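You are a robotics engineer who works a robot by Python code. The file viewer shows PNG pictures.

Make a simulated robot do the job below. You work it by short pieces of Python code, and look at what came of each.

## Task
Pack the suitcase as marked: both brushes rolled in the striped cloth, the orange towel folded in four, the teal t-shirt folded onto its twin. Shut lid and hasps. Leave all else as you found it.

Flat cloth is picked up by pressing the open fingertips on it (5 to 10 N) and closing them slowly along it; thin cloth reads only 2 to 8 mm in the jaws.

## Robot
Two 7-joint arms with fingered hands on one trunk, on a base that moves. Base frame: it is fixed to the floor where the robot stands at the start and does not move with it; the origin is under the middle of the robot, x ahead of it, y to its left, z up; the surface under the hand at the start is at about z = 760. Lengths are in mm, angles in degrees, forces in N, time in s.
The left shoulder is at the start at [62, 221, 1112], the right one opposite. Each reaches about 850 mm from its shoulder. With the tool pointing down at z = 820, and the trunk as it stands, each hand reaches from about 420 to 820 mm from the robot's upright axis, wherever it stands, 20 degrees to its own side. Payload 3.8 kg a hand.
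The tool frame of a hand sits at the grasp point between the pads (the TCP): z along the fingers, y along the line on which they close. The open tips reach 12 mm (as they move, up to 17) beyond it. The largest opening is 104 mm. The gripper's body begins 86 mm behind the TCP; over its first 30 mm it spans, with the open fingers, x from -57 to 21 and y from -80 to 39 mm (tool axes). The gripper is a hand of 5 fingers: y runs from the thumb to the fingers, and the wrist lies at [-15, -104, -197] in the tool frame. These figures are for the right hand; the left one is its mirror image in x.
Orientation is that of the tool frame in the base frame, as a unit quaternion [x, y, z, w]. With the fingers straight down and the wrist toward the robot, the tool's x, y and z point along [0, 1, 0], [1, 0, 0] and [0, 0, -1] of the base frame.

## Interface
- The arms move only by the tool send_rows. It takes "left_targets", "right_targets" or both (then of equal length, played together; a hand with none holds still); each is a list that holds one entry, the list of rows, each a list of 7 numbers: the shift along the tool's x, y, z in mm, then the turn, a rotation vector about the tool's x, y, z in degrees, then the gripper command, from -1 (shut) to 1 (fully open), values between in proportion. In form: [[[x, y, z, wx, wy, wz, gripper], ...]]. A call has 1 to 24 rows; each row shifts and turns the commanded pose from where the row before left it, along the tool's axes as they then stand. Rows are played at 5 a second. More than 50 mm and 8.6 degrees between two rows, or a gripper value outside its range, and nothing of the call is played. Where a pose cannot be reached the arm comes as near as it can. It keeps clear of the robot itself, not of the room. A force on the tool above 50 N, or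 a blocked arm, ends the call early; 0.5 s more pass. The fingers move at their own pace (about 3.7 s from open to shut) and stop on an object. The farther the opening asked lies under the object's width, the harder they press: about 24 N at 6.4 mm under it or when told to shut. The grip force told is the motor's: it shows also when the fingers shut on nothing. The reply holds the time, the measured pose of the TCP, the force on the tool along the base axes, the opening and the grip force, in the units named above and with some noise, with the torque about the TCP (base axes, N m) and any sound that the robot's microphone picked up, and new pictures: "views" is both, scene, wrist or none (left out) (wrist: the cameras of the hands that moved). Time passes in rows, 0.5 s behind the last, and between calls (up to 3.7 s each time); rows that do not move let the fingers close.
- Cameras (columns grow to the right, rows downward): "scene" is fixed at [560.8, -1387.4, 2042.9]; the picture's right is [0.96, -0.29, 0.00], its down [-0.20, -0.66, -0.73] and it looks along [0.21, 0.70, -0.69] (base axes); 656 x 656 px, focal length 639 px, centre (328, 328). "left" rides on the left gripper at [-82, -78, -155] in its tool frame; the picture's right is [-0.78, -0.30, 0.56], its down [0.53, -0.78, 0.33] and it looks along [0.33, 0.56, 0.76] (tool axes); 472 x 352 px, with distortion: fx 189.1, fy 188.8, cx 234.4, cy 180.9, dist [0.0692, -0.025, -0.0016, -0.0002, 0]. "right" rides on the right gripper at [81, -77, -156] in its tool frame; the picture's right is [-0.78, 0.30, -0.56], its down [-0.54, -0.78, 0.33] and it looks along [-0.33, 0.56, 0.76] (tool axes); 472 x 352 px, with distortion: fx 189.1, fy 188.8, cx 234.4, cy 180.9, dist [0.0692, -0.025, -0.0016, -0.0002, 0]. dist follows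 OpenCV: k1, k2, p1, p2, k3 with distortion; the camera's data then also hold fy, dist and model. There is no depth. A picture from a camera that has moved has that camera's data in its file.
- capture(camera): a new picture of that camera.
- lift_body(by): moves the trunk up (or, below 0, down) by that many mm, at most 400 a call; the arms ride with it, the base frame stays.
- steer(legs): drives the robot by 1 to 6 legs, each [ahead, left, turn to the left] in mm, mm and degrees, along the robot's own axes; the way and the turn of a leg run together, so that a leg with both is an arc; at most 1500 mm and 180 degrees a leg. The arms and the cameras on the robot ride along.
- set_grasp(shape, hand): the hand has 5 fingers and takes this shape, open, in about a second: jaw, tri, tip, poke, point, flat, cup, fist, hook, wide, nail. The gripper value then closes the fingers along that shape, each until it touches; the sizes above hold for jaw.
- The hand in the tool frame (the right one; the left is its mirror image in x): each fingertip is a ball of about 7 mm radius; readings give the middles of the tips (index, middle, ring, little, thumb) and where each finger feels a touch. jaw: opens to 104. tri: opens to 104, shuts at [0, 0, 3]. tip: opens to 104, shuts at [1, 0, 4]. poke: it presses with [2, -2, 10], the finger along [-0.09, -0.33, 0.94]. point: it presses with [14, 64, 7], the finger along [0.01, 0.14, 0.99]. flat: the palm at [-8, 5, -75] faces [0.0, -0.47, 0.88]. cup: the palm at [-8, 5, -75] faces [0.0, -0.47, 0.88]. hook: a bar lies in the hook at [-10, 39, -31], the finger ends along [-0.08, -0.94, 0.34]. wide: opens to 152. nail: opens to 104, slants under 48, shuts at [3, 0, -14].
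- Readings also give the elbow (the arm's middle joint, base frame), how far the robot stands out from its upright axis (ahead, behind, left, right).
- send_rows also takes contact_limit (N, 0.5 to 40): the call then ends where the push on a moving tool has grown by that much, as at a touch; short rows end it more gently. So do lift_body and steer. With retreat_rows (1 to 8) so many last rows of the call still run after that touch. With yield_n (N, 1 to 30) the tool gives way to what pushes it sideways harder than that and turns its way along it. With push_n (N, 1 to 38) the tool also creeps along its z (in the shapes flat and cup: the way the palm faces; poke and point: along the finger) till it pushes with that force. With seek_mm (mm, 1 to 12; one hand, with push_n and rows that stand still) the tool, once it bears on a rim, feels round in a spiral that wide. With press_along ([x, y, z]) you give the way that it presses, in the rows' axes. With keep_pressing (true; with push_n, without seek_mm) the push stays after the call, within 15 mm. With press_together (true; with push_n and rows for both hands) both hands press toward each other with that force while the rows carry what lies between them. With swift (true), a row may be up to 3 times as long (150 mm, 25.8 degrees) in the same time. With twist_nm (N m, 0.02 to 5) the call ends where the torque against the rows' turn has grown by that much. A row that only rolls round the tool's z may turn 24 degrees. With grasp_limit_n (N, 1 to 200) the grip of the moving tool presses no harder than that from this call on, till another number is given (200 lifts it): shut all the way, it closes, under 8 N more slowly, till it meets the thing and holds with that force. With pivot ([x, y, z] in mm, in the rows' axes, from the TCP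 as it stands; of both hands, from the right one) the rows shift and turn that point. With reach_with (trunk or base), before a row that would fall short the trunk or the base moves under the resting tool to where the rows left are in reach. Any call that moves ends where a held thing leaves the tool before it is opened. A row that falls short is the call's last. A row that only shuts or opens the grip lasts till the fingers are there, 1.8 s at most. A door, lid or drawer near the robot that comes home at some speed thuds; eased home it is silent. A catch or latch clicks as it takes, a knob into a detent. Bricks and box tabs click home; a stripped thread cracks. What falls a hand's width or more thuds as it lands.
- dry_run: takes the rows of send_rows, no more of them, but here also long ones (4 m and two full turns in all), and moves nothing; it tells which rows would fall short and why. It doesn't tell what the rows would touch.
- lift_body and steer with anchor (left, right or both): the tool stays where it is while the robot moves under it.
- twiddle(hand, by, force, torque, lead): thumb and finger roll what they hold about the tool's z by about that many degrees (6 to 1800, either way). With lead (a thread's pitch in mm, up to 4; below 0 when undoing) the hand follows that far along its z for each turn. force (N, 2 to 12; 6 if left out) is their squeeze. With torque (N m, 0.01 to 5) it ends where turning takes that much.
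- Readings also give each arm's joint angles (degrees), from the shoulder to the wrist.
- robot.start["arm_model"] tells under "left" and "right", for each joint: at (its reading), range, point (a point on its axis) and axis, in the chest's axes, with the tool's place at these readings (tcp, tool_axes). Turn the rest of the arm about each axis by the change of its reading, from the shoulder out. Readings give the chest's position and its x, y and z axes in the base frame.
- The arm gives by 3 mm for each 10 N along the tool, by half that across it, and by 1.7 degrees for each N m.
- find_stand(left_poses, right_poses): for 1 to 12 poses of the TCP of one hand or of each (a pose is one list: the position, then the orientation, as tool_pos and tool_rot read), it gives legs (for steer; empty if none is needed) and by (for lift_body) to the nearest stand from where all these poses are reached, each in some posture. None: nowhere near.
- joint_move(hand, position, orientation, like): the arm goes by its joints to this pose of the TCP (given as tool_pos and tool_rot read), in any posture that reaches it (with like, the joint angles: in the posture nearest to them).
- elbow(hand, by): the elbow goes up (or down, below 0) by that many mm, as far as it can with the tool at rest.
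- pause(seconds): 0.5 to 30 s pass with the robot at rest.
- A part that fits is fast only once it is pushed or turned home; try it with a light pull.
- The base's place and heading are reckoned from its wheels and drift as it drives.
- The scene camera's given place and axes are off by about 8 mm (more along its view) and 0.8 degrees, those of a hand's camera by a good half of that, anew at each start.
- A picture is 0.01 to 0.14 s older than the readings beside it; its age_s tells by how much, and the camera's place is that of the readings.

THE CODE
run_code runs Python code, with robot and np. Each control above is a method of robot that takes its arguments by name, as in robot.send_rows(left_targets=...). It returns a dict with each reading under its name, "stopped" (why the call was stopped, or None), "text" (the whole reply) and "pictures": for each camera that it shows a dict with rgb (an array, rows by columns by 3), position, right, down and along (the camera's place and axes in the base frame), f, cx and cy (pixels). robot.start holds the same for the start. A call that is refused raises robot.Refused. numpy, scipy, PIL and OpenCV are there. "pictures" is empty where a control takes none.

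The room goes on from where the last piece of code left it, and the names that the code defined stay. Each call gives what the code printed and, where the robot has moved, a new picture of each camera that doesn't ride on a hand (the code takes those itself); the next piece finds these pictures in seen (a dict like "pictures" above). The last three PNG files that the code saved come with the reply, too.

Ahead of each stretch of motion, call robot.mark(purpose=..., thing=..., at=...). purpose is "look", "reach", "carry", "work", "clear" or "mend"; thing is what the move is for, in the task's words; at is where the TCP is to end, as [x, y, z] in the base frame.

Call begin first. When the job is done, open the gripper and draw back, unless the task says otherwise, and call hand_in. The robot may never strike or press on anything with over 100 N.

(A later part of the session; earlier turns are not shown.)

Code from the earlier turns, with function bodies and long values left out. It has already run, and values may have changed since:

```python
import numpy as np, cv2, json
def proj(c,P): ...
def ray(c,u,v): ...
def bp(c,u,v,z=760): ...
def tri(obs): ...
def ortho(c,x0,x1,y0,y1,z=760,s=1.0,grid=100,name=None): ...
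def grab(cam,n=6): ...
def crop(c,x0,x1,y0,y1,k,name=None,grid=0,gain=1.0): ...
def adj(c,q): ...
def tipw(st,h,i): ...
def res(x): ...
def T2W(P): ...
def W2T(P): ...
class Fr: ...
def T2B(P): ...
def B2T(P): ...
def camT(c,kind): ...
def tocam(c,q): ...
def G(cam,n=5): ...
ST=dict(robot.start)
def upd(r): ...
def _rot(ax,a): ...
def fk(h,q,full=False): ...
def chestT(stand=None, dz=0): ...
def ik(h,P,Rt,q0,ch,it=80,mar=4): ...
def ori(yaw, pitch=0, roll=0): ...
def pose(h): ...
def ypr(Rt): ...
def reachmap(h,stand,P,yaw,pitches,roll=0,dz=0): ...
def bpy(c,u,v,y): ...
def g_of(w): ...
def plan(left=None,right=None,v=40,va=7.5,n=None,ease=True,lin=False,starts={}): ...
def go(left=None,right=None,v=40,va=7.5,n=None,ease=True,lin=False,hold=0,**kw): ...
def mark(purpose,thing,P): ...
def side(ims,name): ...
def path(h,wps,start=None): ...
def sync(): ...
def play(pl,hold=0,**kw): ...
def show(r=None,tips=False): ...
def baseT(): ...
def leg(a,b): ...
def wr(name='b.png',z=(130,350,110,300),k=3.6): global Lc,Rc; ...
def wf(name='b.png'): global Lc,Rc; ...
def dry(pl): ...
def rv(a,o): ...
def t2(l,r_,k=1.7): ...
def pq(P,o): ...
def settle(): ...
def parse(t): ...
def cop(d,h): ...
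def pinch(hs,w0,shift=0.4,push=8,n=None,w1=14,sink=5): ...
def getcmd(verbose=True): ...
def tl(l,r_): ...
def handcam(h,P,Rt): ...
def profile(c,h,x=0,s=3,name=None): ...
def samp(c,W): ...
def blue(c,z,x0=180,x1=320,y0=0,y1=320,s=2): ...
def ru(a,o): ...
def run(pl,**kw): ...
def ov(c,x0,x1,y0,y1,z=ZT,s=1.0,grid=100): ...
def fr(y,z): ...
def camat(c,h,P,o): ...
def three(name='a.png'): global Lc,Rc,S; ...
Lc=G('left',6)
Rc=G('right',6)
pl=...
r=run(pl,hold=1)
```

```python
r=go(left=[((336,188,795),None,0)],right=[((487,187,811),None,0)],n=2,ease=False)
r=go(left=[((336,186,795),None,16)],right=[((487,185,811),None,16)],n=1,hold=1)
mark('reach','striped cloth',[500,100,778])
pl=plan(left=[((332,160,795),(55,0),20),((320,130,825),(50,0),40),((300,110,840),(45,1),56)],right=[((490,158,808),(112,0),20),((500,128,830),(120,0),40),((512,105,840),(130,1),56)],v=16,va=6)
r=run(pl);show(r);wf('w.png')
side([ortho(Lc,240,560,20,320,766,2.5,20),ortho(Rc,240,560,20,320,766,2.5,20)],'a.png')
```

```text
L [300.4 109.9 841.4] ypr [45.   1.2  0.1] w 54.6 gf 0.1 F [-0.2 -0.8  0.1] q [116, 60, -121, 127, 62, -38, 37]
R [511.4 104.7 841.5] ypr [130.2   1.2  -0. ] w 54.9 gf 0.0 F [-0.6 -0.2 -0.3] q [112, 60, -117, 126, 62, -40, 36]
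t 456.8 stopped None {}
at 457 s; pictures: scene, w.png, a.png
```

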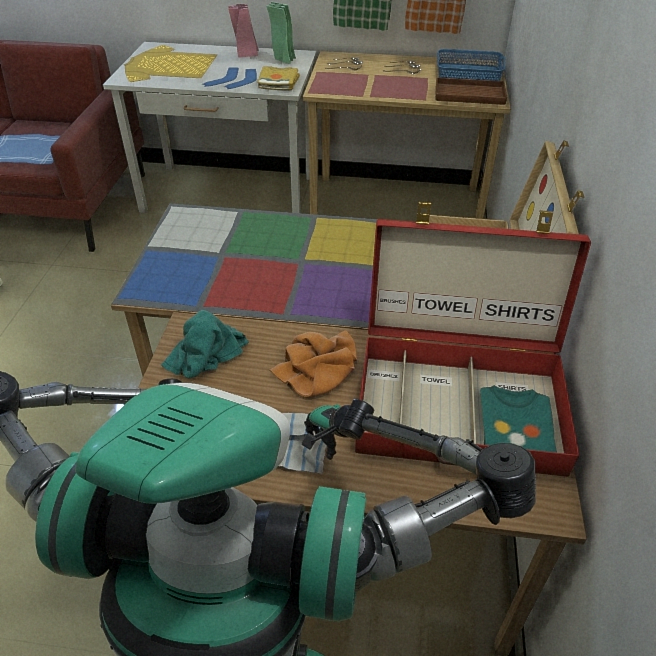

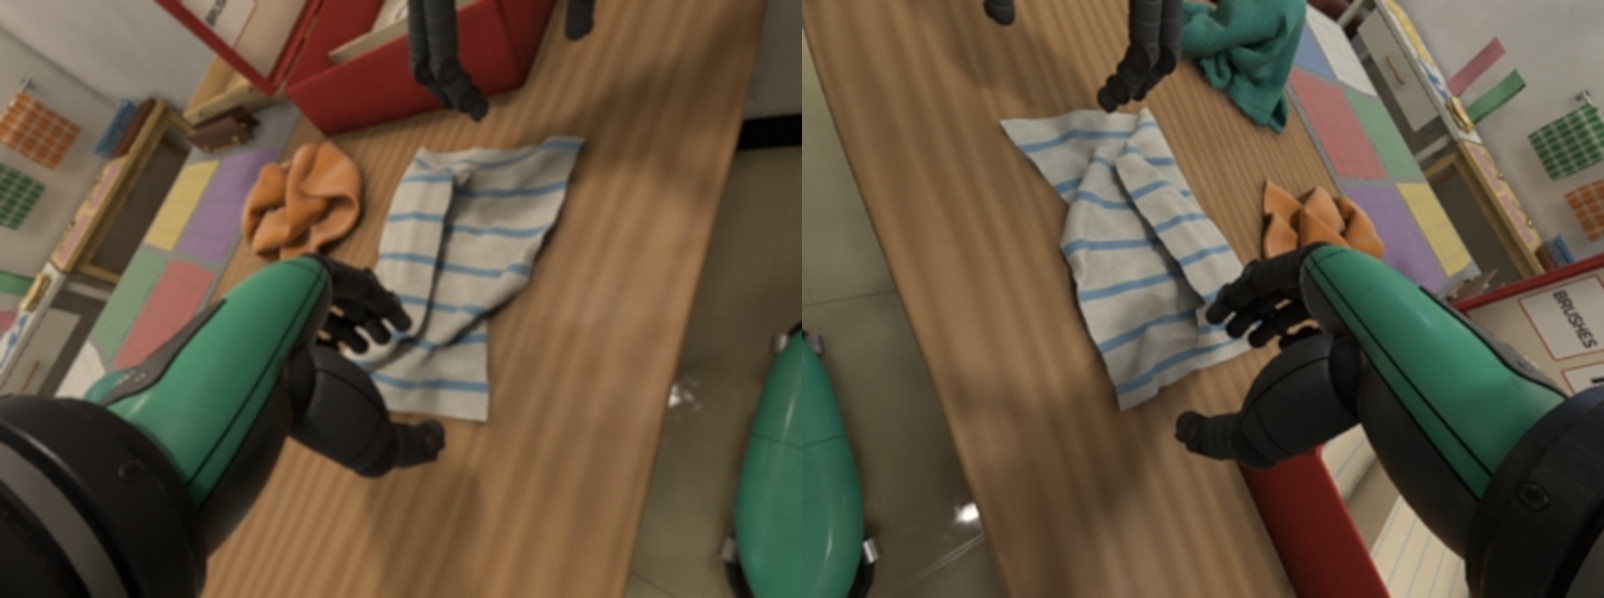

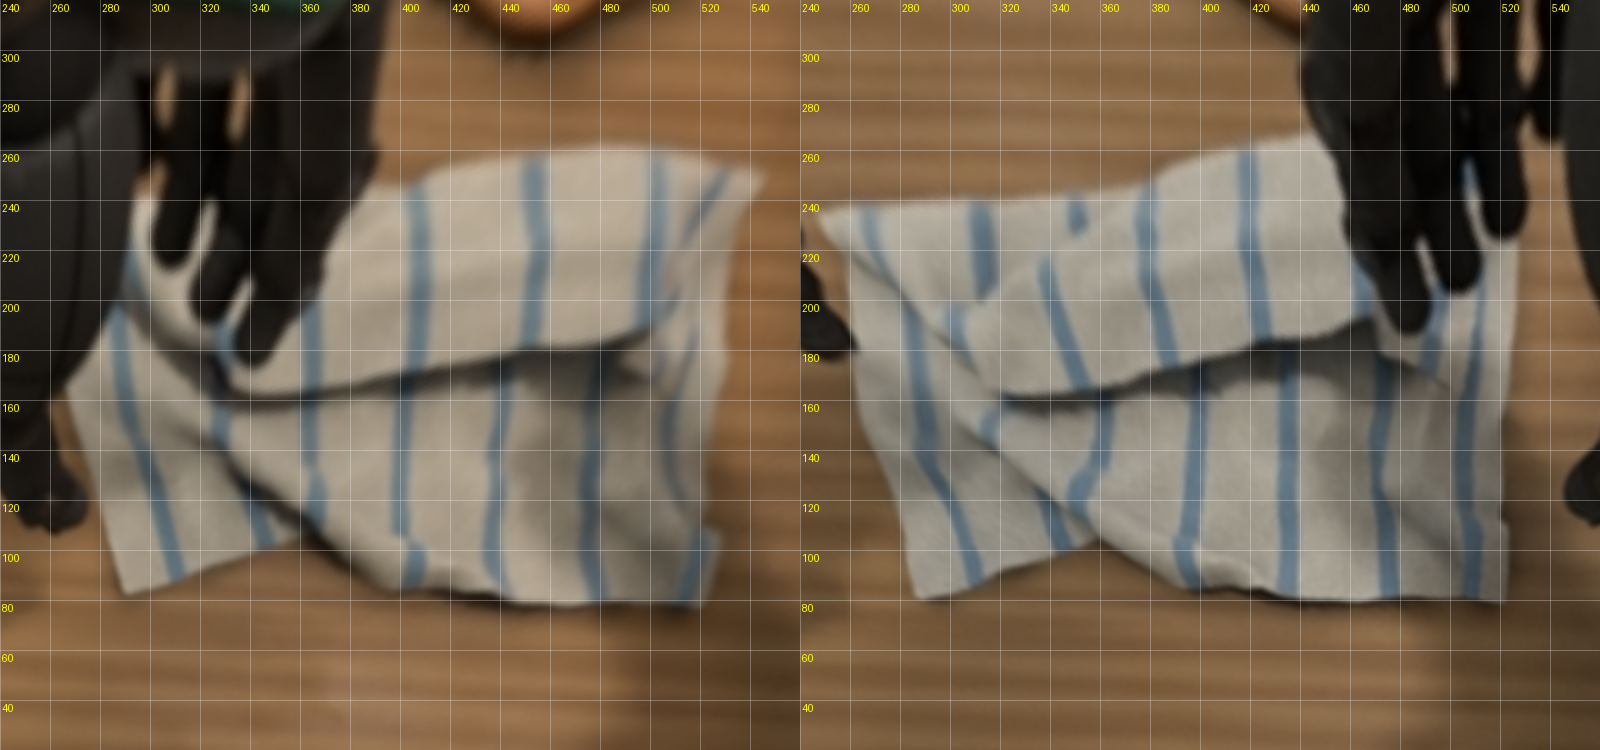

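```python
mark('reach','striped cloth',[490,97,778])
pl=plan(left=[((312,104,805),(22,1),54),((318,103,779.5),(17,1),54)],right=[((496,98,805),(165,1),54),((490,97,779.5),(172,1),54)],v=18,va=8)
r=run(pl);show(r);wf('w0.png')
r=pinch(['left','right'],54);wf('w.png')
```

```text
L [318.2 102.4 780.4] ypr [17.1  1.3  0.1] w 54.2 gf 0.0 F [-0.5 -0.2  0.1] q [109, 53, -124, 114, 95, -26, -18]
R [489.6  97.  780.3] ypr [172.1   1.   -0.1] w 54.2 gf 0.1 F [ 0.1 -0.  -0.2] q [101, 52, -114, 108, 110, -36, -44]
t 458.7 stopped None {}
z at press {'left': np.float64(775.5), 'right': np.float64(773.0)} {'left': (array([-0.5, -1.2, -9.3]), array([9.4, 2.4])), 'right': (array([ 0.4, -0.3, -8.6]), array([ -4.6, -38.4]))} closing: None [(11.5, 773.6, 8.9), (13.6, 771.3, 6.6)]
L [334.5 107.3 773.7] ypr [17.2  1.2  0.2] w 5.3 gf 24.2 F [ 1.2 -0.7  8.9] q [107, 49, -123, 112, 94, -25, -15]
R [471.5 100.  771.9] ypr [171.9   1.5  -0.3] w 5.6 gf 24.0 F [-1.3  1.2  7.1] q [100, 48, -113, 107, 109, -34, -42]
t 464.3 stopped None {'left_mean force': [0.48, -0.76, 8.17], 'right_mean force': [-0.86, 0.54, 7.53]}
at 467 s; pictures: scene, w0.png, w.png
```

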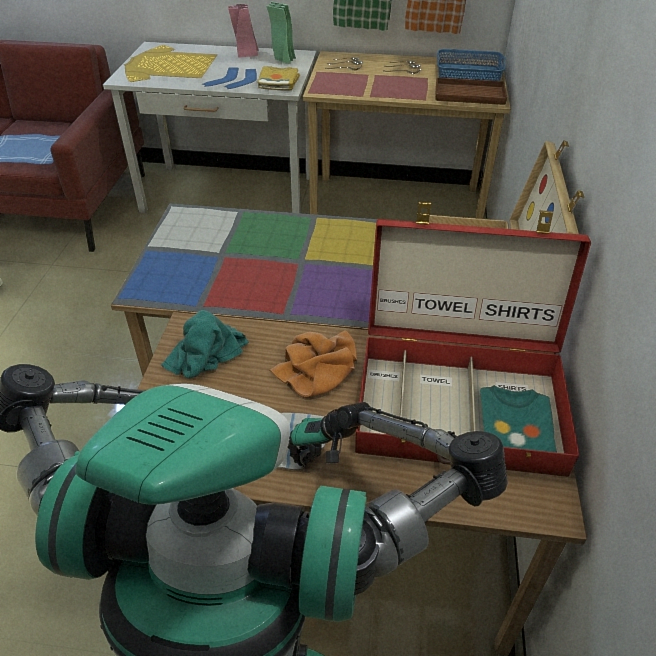

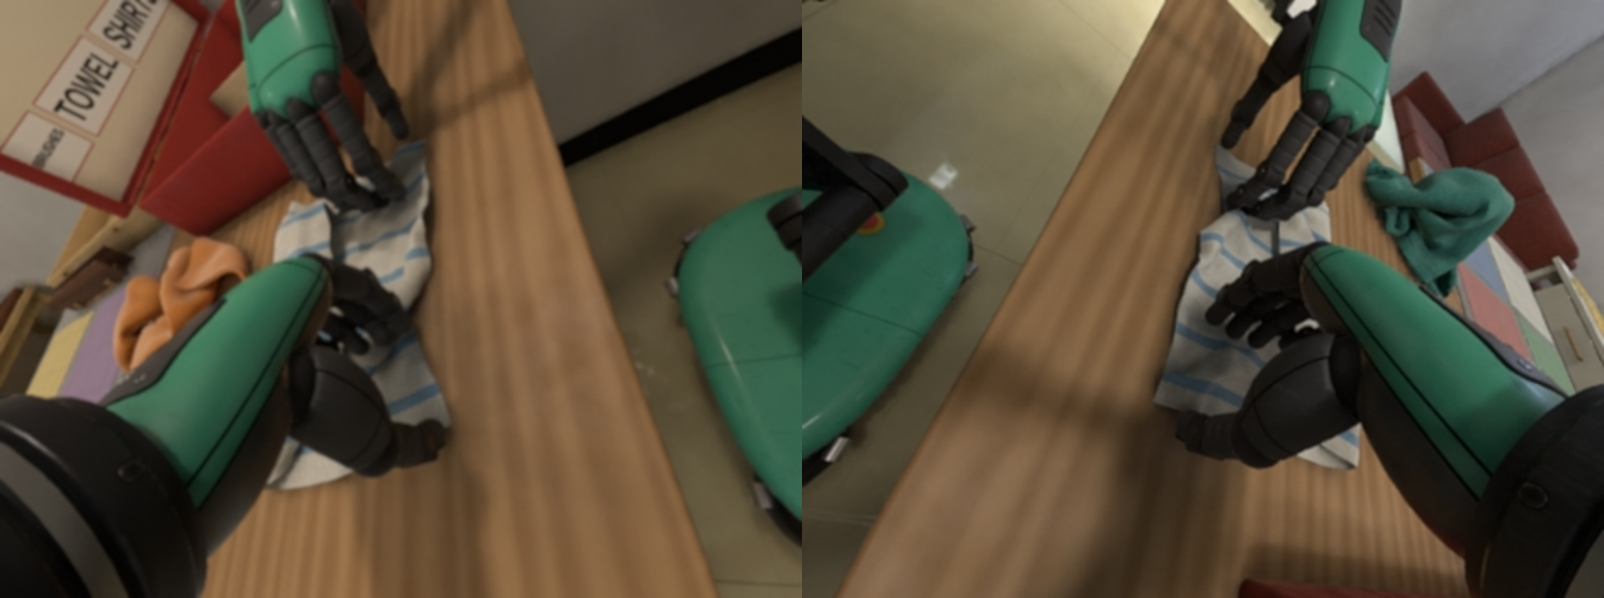

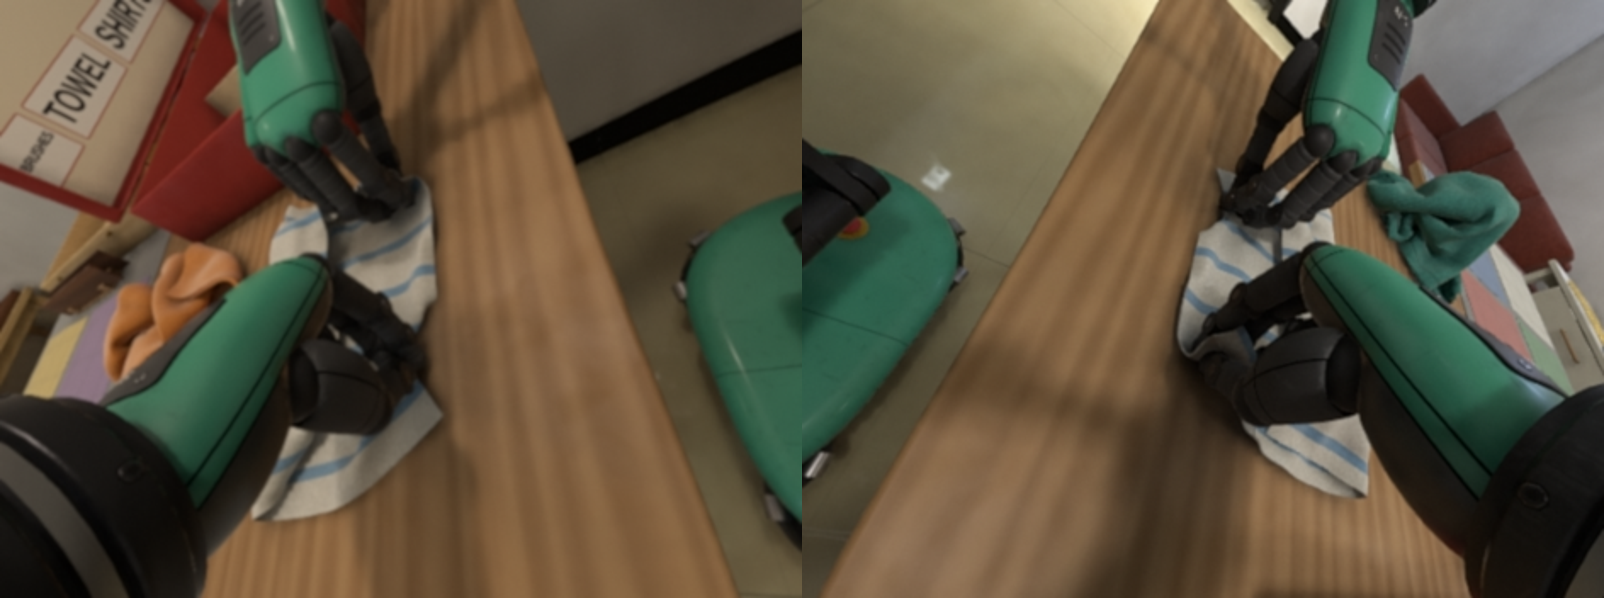

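```python
mark('work','striped cloth',[488,222,818])
pl=plan(left=[((322,112,800),(17,1),0),((316,140,826),(20,0),0),((316,185,828),(22,0),0),((316,218,812),(22,0),0)],right=[((482,106,800),(170,1),0),((487,138,830),(165,0),0),((487,183,835),(160,0),0),((487,216,821),(160,0),0)],v=14)
r=run(pl,hold=1);show(r);wf('w.png')
```

```text
L [315.9 218.1 811.3] ypr [21.7 -0.1 -0.4] w 1.2 gf 24.2 F [ 1.5 -0.6  0. ] q [103, 43, -111, 90, 113, -38, -32]
R [487.4 215.2 819.4] ypr [160.1  -0.7   0.3] w 2.8 gf 23.7 F [-2.1 -0.5 -0.3] q [101, 39, -106, 85, 115, -44, -39]
t 470.2 stopped None {}
at 470 s; pictures: scene, w.png
```

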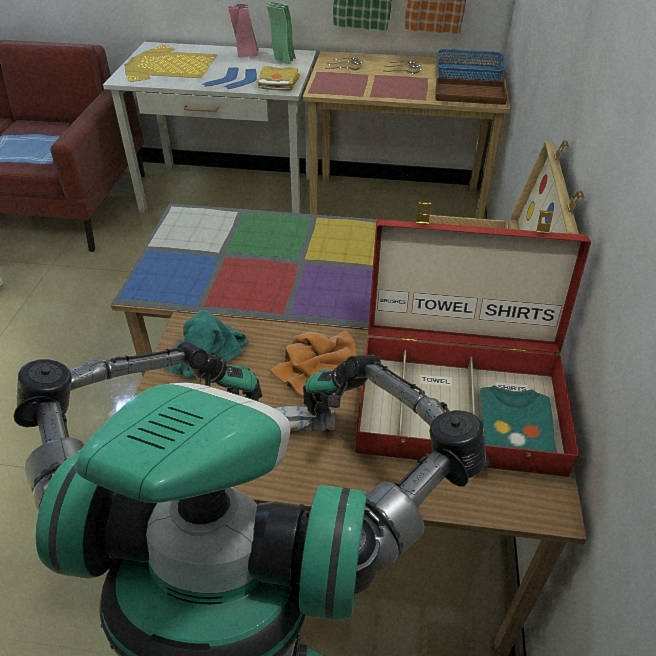

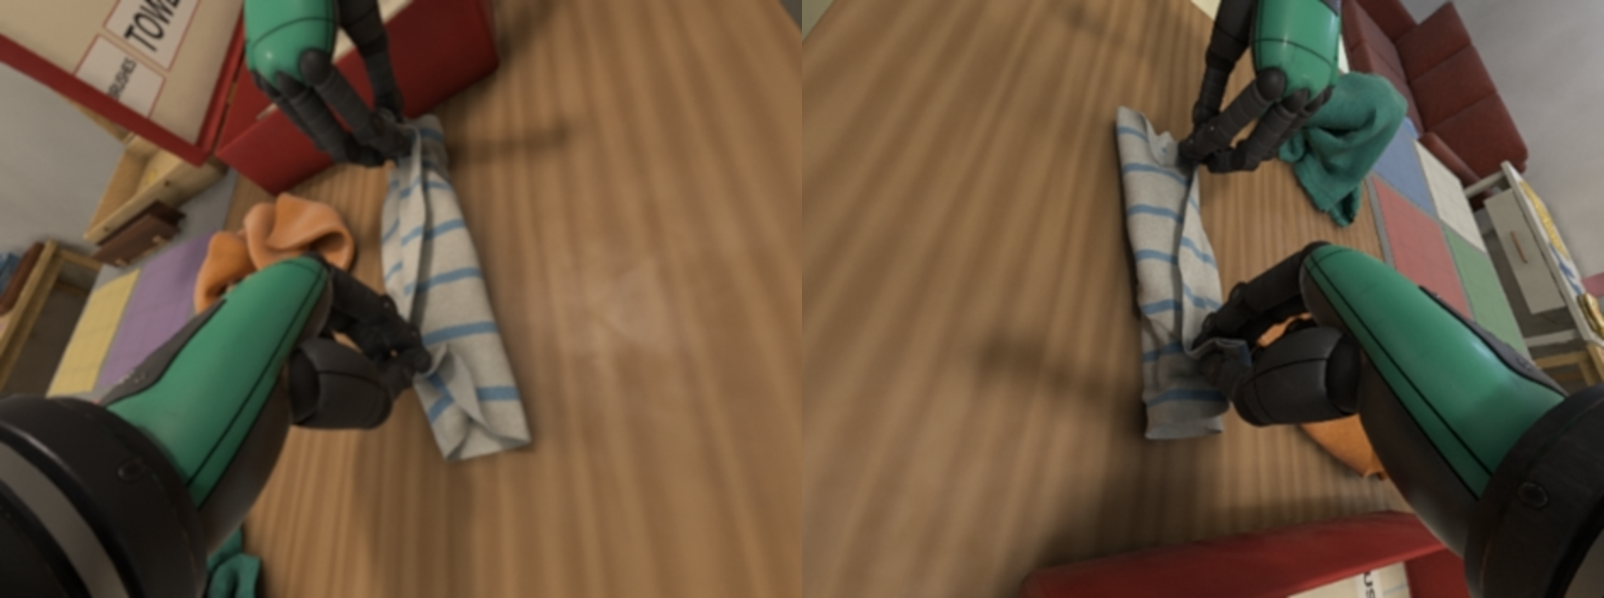

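```python
side([ortho(Lc,240,560,120,320,772,2.8,20),ortho(Rc,240,560,120,320,772,2.8,20)],'a.png')
```

```text
at 470 s; pictures: a.png
```

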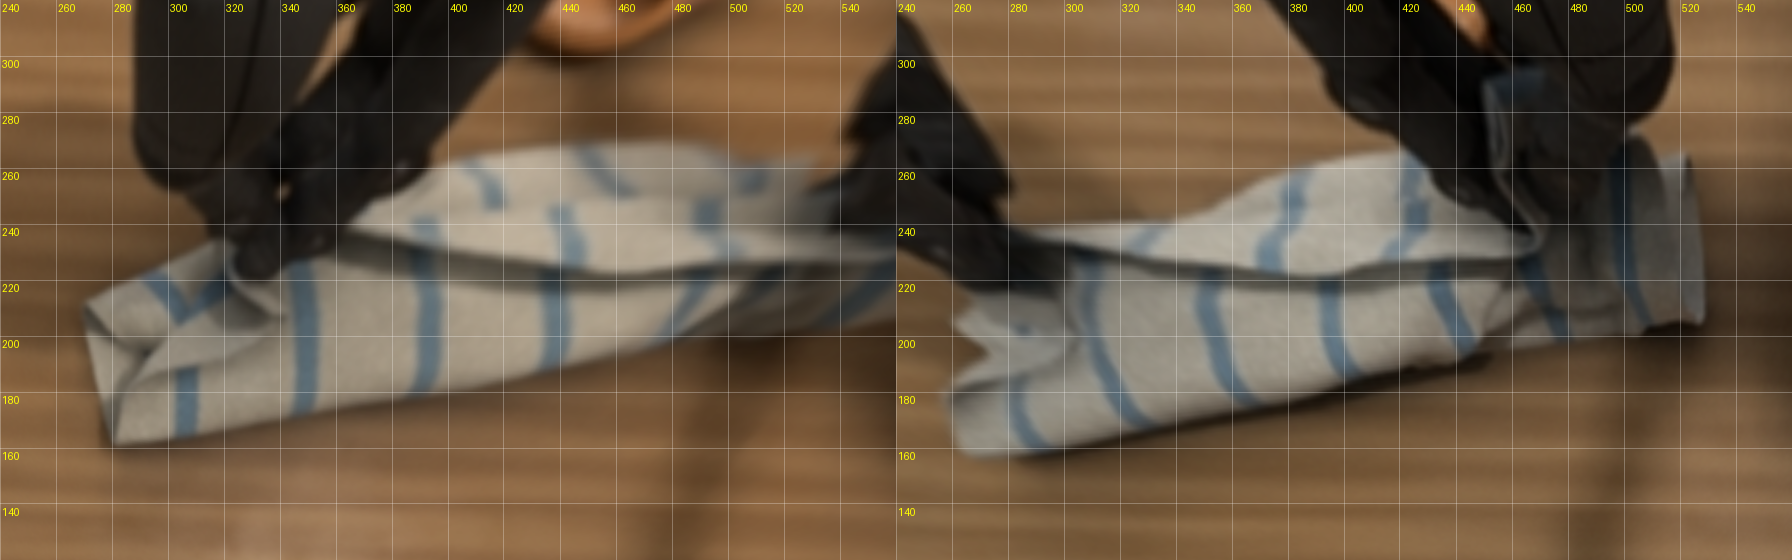

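```python
r=go(left=[((317,242,794),(22,0),0)],right=[((486,238,808),(160,0),0)],n=3,ease=False,hold=1)
show(r);wf('w0.png')
r=go(left=[((317,242,794),None,18)],right=[((486,238,808),None,18)],n=1,hold=1)
mark('clear','striped cloth',[540,215,870])
pl=plan(left=[((288,236,794),(22,0),22),((255,220,825),(25,0),30),((215,190,865),(30,3),40)],right=[((514,236,805),(160,0),22),((520,222,835),(150,0),40),((500,180,880),(125,3),64)],v=18,va=7)
r=run(pl);show(r);wf('w.png')
side([ortho(Lc,240,560,120,320,775,2.8,20),ortho(Rc,240,560,120,320,775,2.8,20)],'a.png')
```

```text
L [317.  242.4 792.9] ypr [21.7 -0.1 -0.4] w 1.2 gf 23.7 F [ 1.  -0.3  0.3] q [100, 38, -110, 81, 117, -38, -38]
R [486.7 236.8 806.4] ypr [160.1  -0.7   0.4] w 2.8 gf 24.1 F [-1.5 -0.3 -0.4] q [99, 35, -106, 78, 118, -44, -44]
t 471.2 stopped None {}
L [214.7 190.4 865. ] ypr [30.   2.8 -0.2] w 40.3 gf 0.0 F [-0.3 -0.  -0.1] q [112, 65, -113, 104, 112, -40, -30]
R [500.5 179.6 879.1] ypr [125.    2.5  -0. ] w 63.9 gf 0.0 F [-0.  -0.2 -0.7] q [123, 49, -122, 113, 74, -36, 37]
t 474.7 stopped None {}
at 475 s; pictures: scene, w0.png, w.png, a.png
```

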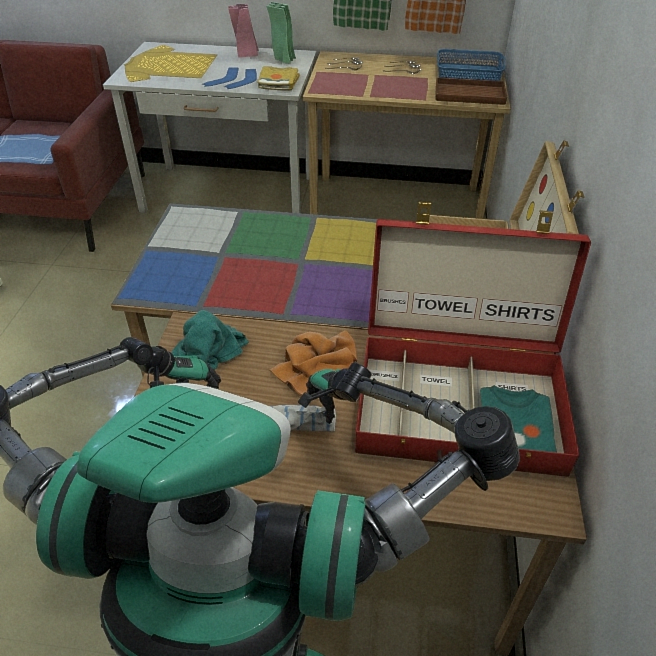

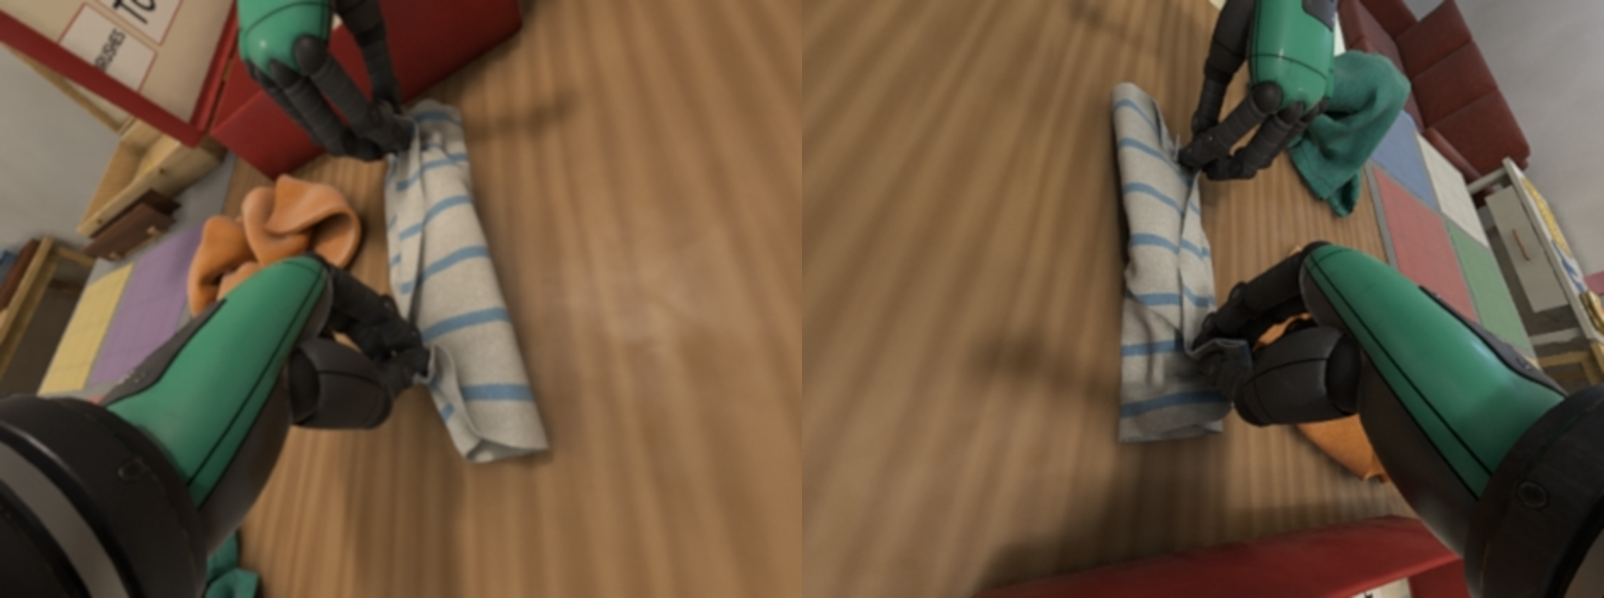

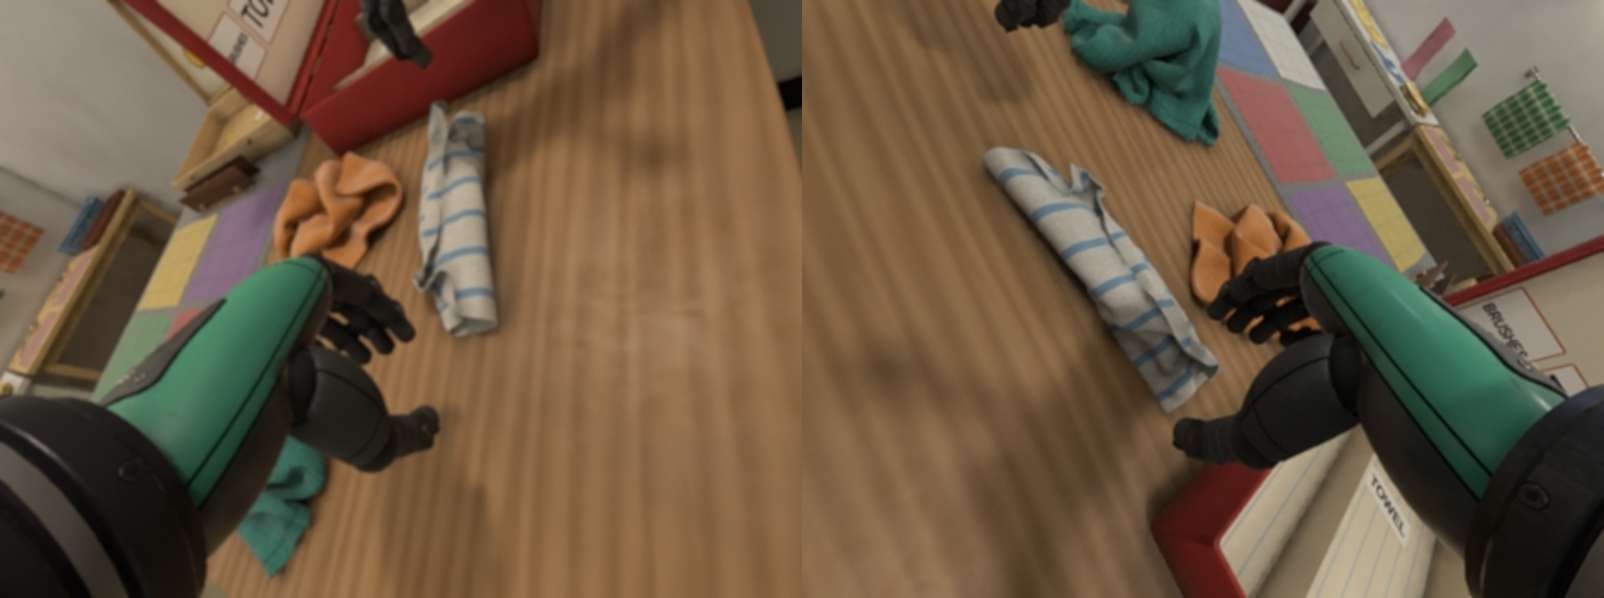

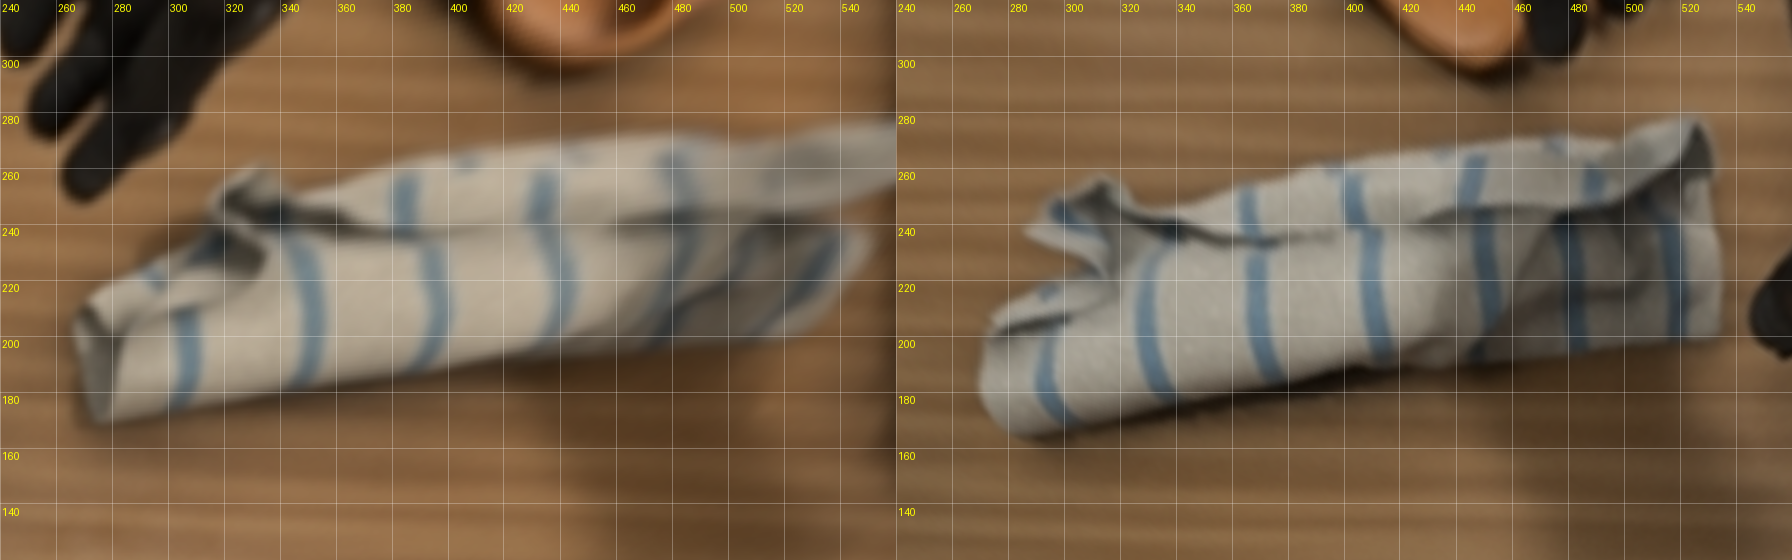

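```python
Lc=G('left',8);Rc=G('right',8);S=G('scene',8)
side([crop(Lc,230,310,50,205,6,grid=10,gain=1.25),crop(Rc,100,255,80,250,5.5,grid=10,gain=1.35),crop(S,280,345,390,445,7,grid=10,gain=1.2)],'a.png')
```

```text
at 475 s; pictures: a.png
```

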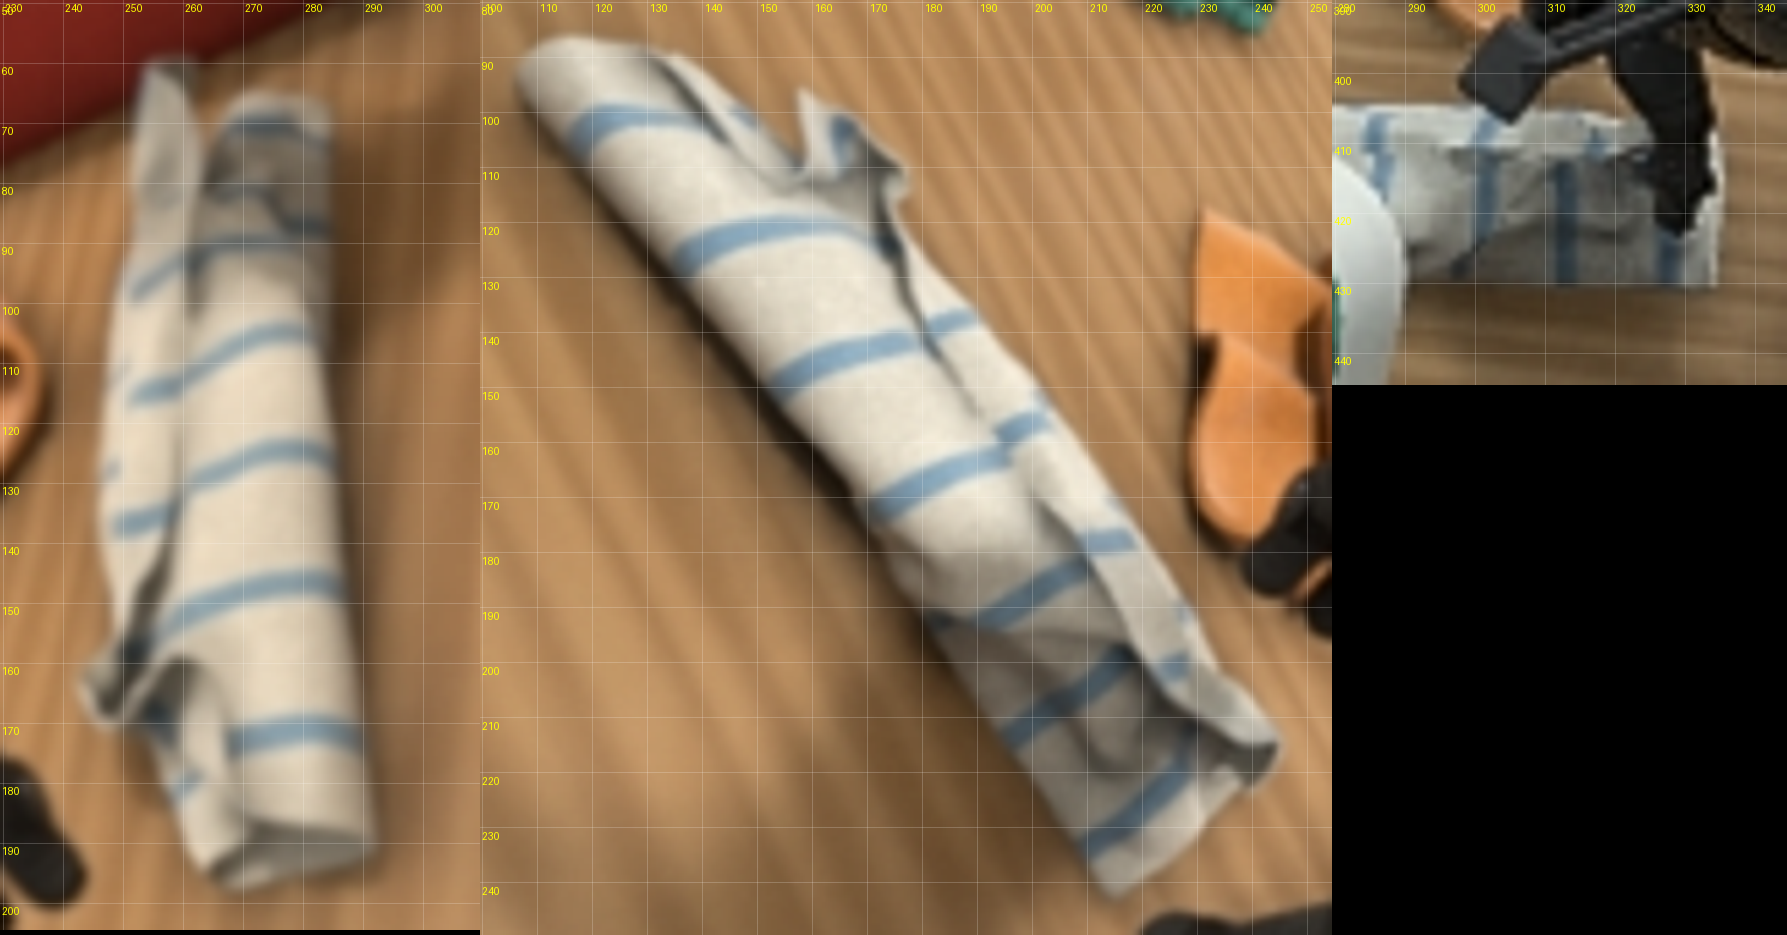

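```python
def curve(pts,n=60):
    p=np.array(pts,float);s=np.r_[0,np.cumsum(np.linalg.norm(np.diff(p,axis=0),axis=1))];t=np.linspace(-2,s[-1]+2,n)
    from scipy.interpolate import interp1d
    return interp1d(s,p,axis=0,fill_value='extrapolate')(t)
def match(c1,p1,c2,p2):
    out=[]
    for a in p1:
        best=min((tri([(c1,*a),(c2,*b)]) for b in curve(p2)),key=lambda x:x[1][0]);out.append((best[0].round(0).tolist(),round(best[1][0],1)))
    return out
SL={'S1':[(268,173),(280,171),(289,173)],'S2':[(256,155),(270,149),(280,146),(286,147)],'S3':[(260,130),(270,126),(278,124),(285,126)],'S4':[(260,113),(270,106),(277,104),(281,106)],'S5':[(262,93),(270,90),(283,89)],'C3':[(249,137),(258,135)],'C4':[(251,116),(259,114)],'C5':[(252,99),(259,94)]}
SR={'S1':[(118,107),(122,102),(132,101),(143,102)],'S2':[(137,129),(145,124),(160,121),(173,124)],'S3':[(153,151),(162,146),(178,142)],'S4':[(172,173),(182,167),(196,163)],'S5':[(182,193),(192,192),(200,187),(210,183)],'C3':[(181,139),(189,137)],'C4':[(194,159),(202,156)],'C5':[(209,179),(218,178)]}
for k in SL: print(k,match(Lc,SL[k],Rc,SR[k]))
print(Lc['position'],Rc['position'])
for p in[(247,128),(249,112),(251,95)]: print(bp(Lc,*p,772),bp(Lc,*p,790))
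```

```text
S1 [([302.0, 204.0, 783.0], 0.1), ([302.0, 185.0, 786.0], 0.1), ([301.0, 174.0, 779.0], 0.0)]
S2 [([341.0, 233.0, 780.0], 0.1), ([340.0, 202.0, 790.0], 0.1), ([342.0, 186.0, 790.0], 0.1), ([342.0, 179.0, 784.0], 0.1)]
S3 [([378.0, 221.0, 794.0], 1.5), ([379.0, 204.0, 795.0], 0.2), ([380.0, 191.0, 795.0], 0.2), ([379.0, 183.0, 787.0], 0.2)]
S4 [([416.0, 229.0, 792.0], 0.0), ([418.0, 207.0, 799.0], 0.0), ([418.0, 195.0, 797.0], 0.1), ([418.0, 191.0, 791.0], 0.2)]
S5 [([454.0, 226.0, 799.0], 0.1), ([453.0, 211.0, 799.0], 0.1), ([452.0, 190.0, 792.0], 0.1)]
C3 [([372.0, 244.0, 791.0], 0.4), ([373.0, 228.0, 790.0], 0.0)]
C4 [([410.0, 242.0, 798.0], 0.0), ([411.0, 227.0, 796.0], 0.0)]
C5 [([452.0, 248.0, 796.0], 0.1), ([449.0, 229.0, 803.0], 0.1)]
[ 183.7   79.4 1017.8] [ 483.6   63.1 1027.7]
[410.4 266.6 772. ] [393.8 252.9 790. ]
[449.2 268.3 772. ] [429.8 254.5 790. ]
[493.6 270.6 772. ] [470.9 256.6 790. ]
at 475 s; pictures: none, as the robot has not moved
```

```python
mark('reach','roll of brushes',[411,219,785])
d=np.array([np.cos(np.radians(96)),np.sin(np.radians(96)),0]);C=np.array([411,219,0.])
def at(s,z): return C+d*s+[0,0,z]
r=run(plan(right=[((445,175,850),(108,1),72),(at(-46,820),(96,0),72)],v=22),hold=1)
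r=go(right=[(at(-46,803),None,72)],n=5,ease=False,contact_limit=1.5);show(r,True);wf('w.png')
```

```text
L [214.8 190.4 864.7] ypr [30.   2.8 -0.2] w 40.3 gf 0.2 F [-0.2 -0.4  0.1] q [112, 64, -113, 104, 112, -40, -30]
   tips [[-6.8, 27.1, 3.9], [11.4, 26.7, 4.0], [28.0, 27.7, 1.1], [41.6, 28.4, -12.0], [0.3, -28.2, 3.3]]
R [417.1 172.4 804.5] ypr [96.4 -0.2 -0.5] w 73.5 gf 0.1 F [-0.1 -0.5  0.3] q [110, 26, -118, 108, 50, -59, 91]
   tips [[5.8, 42.7, 3.6], [-11.0, 43.1, 3.7], [-28.3, 43.0, 0.5], [-41.7, 43.9, -12.7], [-0.9, -43.6, 3.4]]
t 478.1 stopped stopped in row 5 (right hand): the force on the tool changed by as much as was asked; the commanded pose now lies on the row's line, as far along as the tool got {}
at 478 s; pictures: scene, w.png
```

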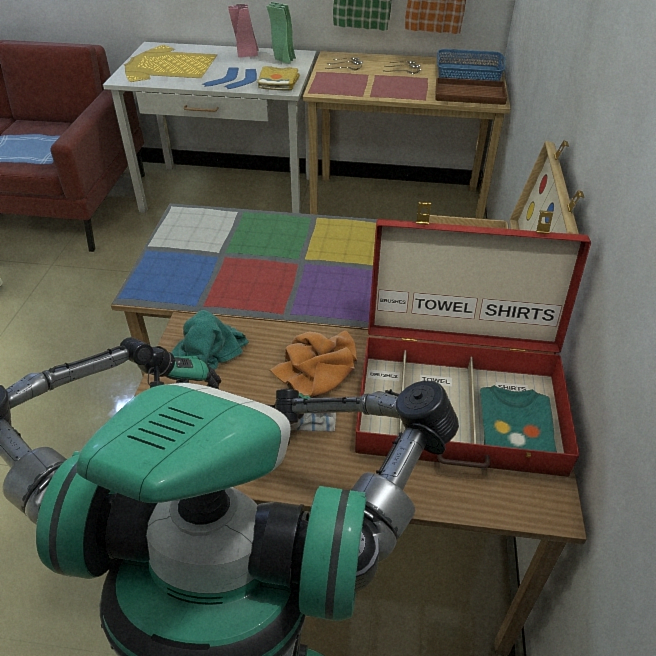

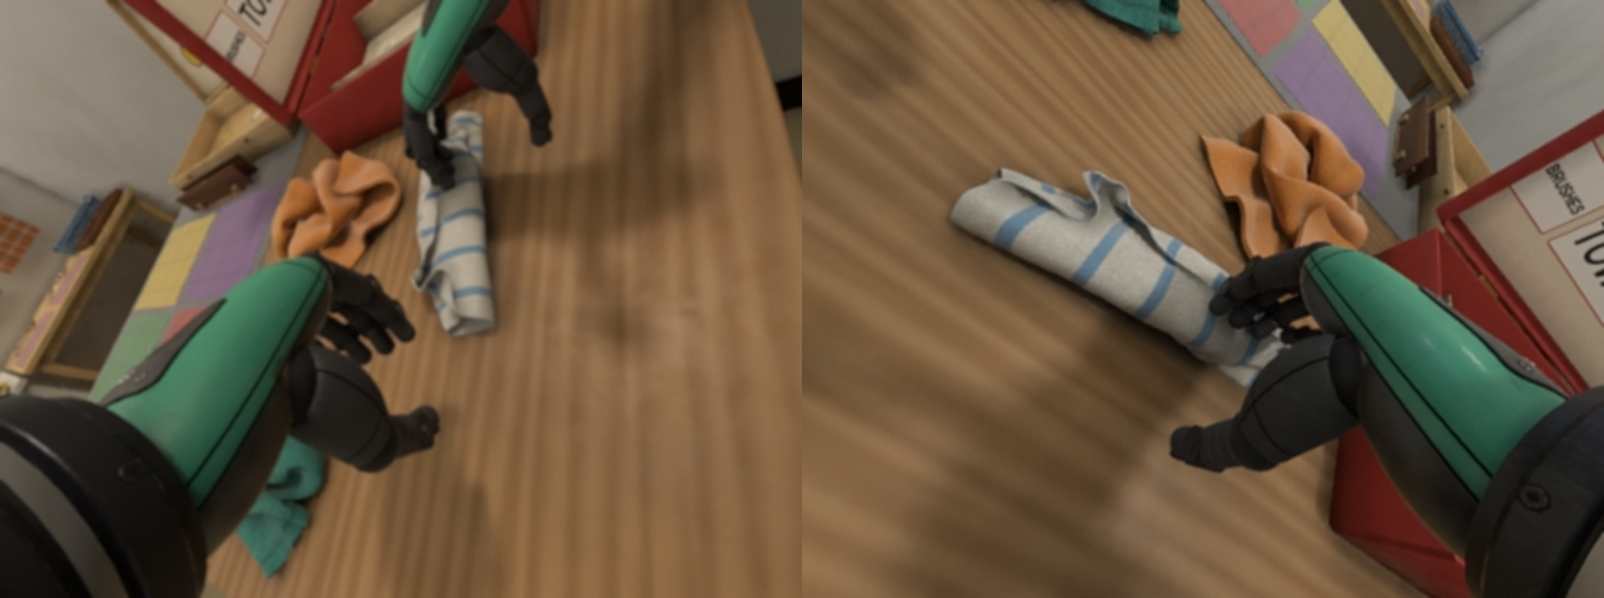

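```python
getcmd(False)
r=go(right=[(at(-24,805),(96,0),72),(at(-9,800),(96,0),72),(at(2,793),(96,0),74),(at(3,785),(96,0),74)],v=9,ease=False,hold=1);show(r,True)
Lc=G('left',6);Rc=G('right',6)
side([crop(Lc,220,330,50,205,5.5,grid=10,gain=1.25),crop(Rc,70,290,90,290,4.2,grid=10,gain=1.35)],'a.png')
```

```text
L [214.7 190.4 864.7] ypr [30.   2.8 -0.2] w 40.3 gf 0.1 F [-0.4 -0.4  0.2] q [112, 64, -113, 104, 112, -40, -30]
   tips [[-6.8, 27.1, 3.9], [11.4, 26.7, 4.0], [28.0, 27.7, 1.1], [41.6, 28.4, -12.0], [0.3, -28.2, 3.3]]
R [410.6 222.1 784.9] ypr [95.8 -0.1 -0. ] w 75.3 gf 0.1 F [ 0.  -0.3 -0.4] q [106, 21, -118, 94, 52, -54, 86]
   tips [[5.8, 42.7, 3.6], [-10.9, 44.5, 4.0], [-28.1, 43.9, 0.9], [-42.0, 46.0, -13.7], [-0.6, -44.3, 3.2]]
t 480.0 stopped None {}
at 480 s; pictures: scene, a.png
```

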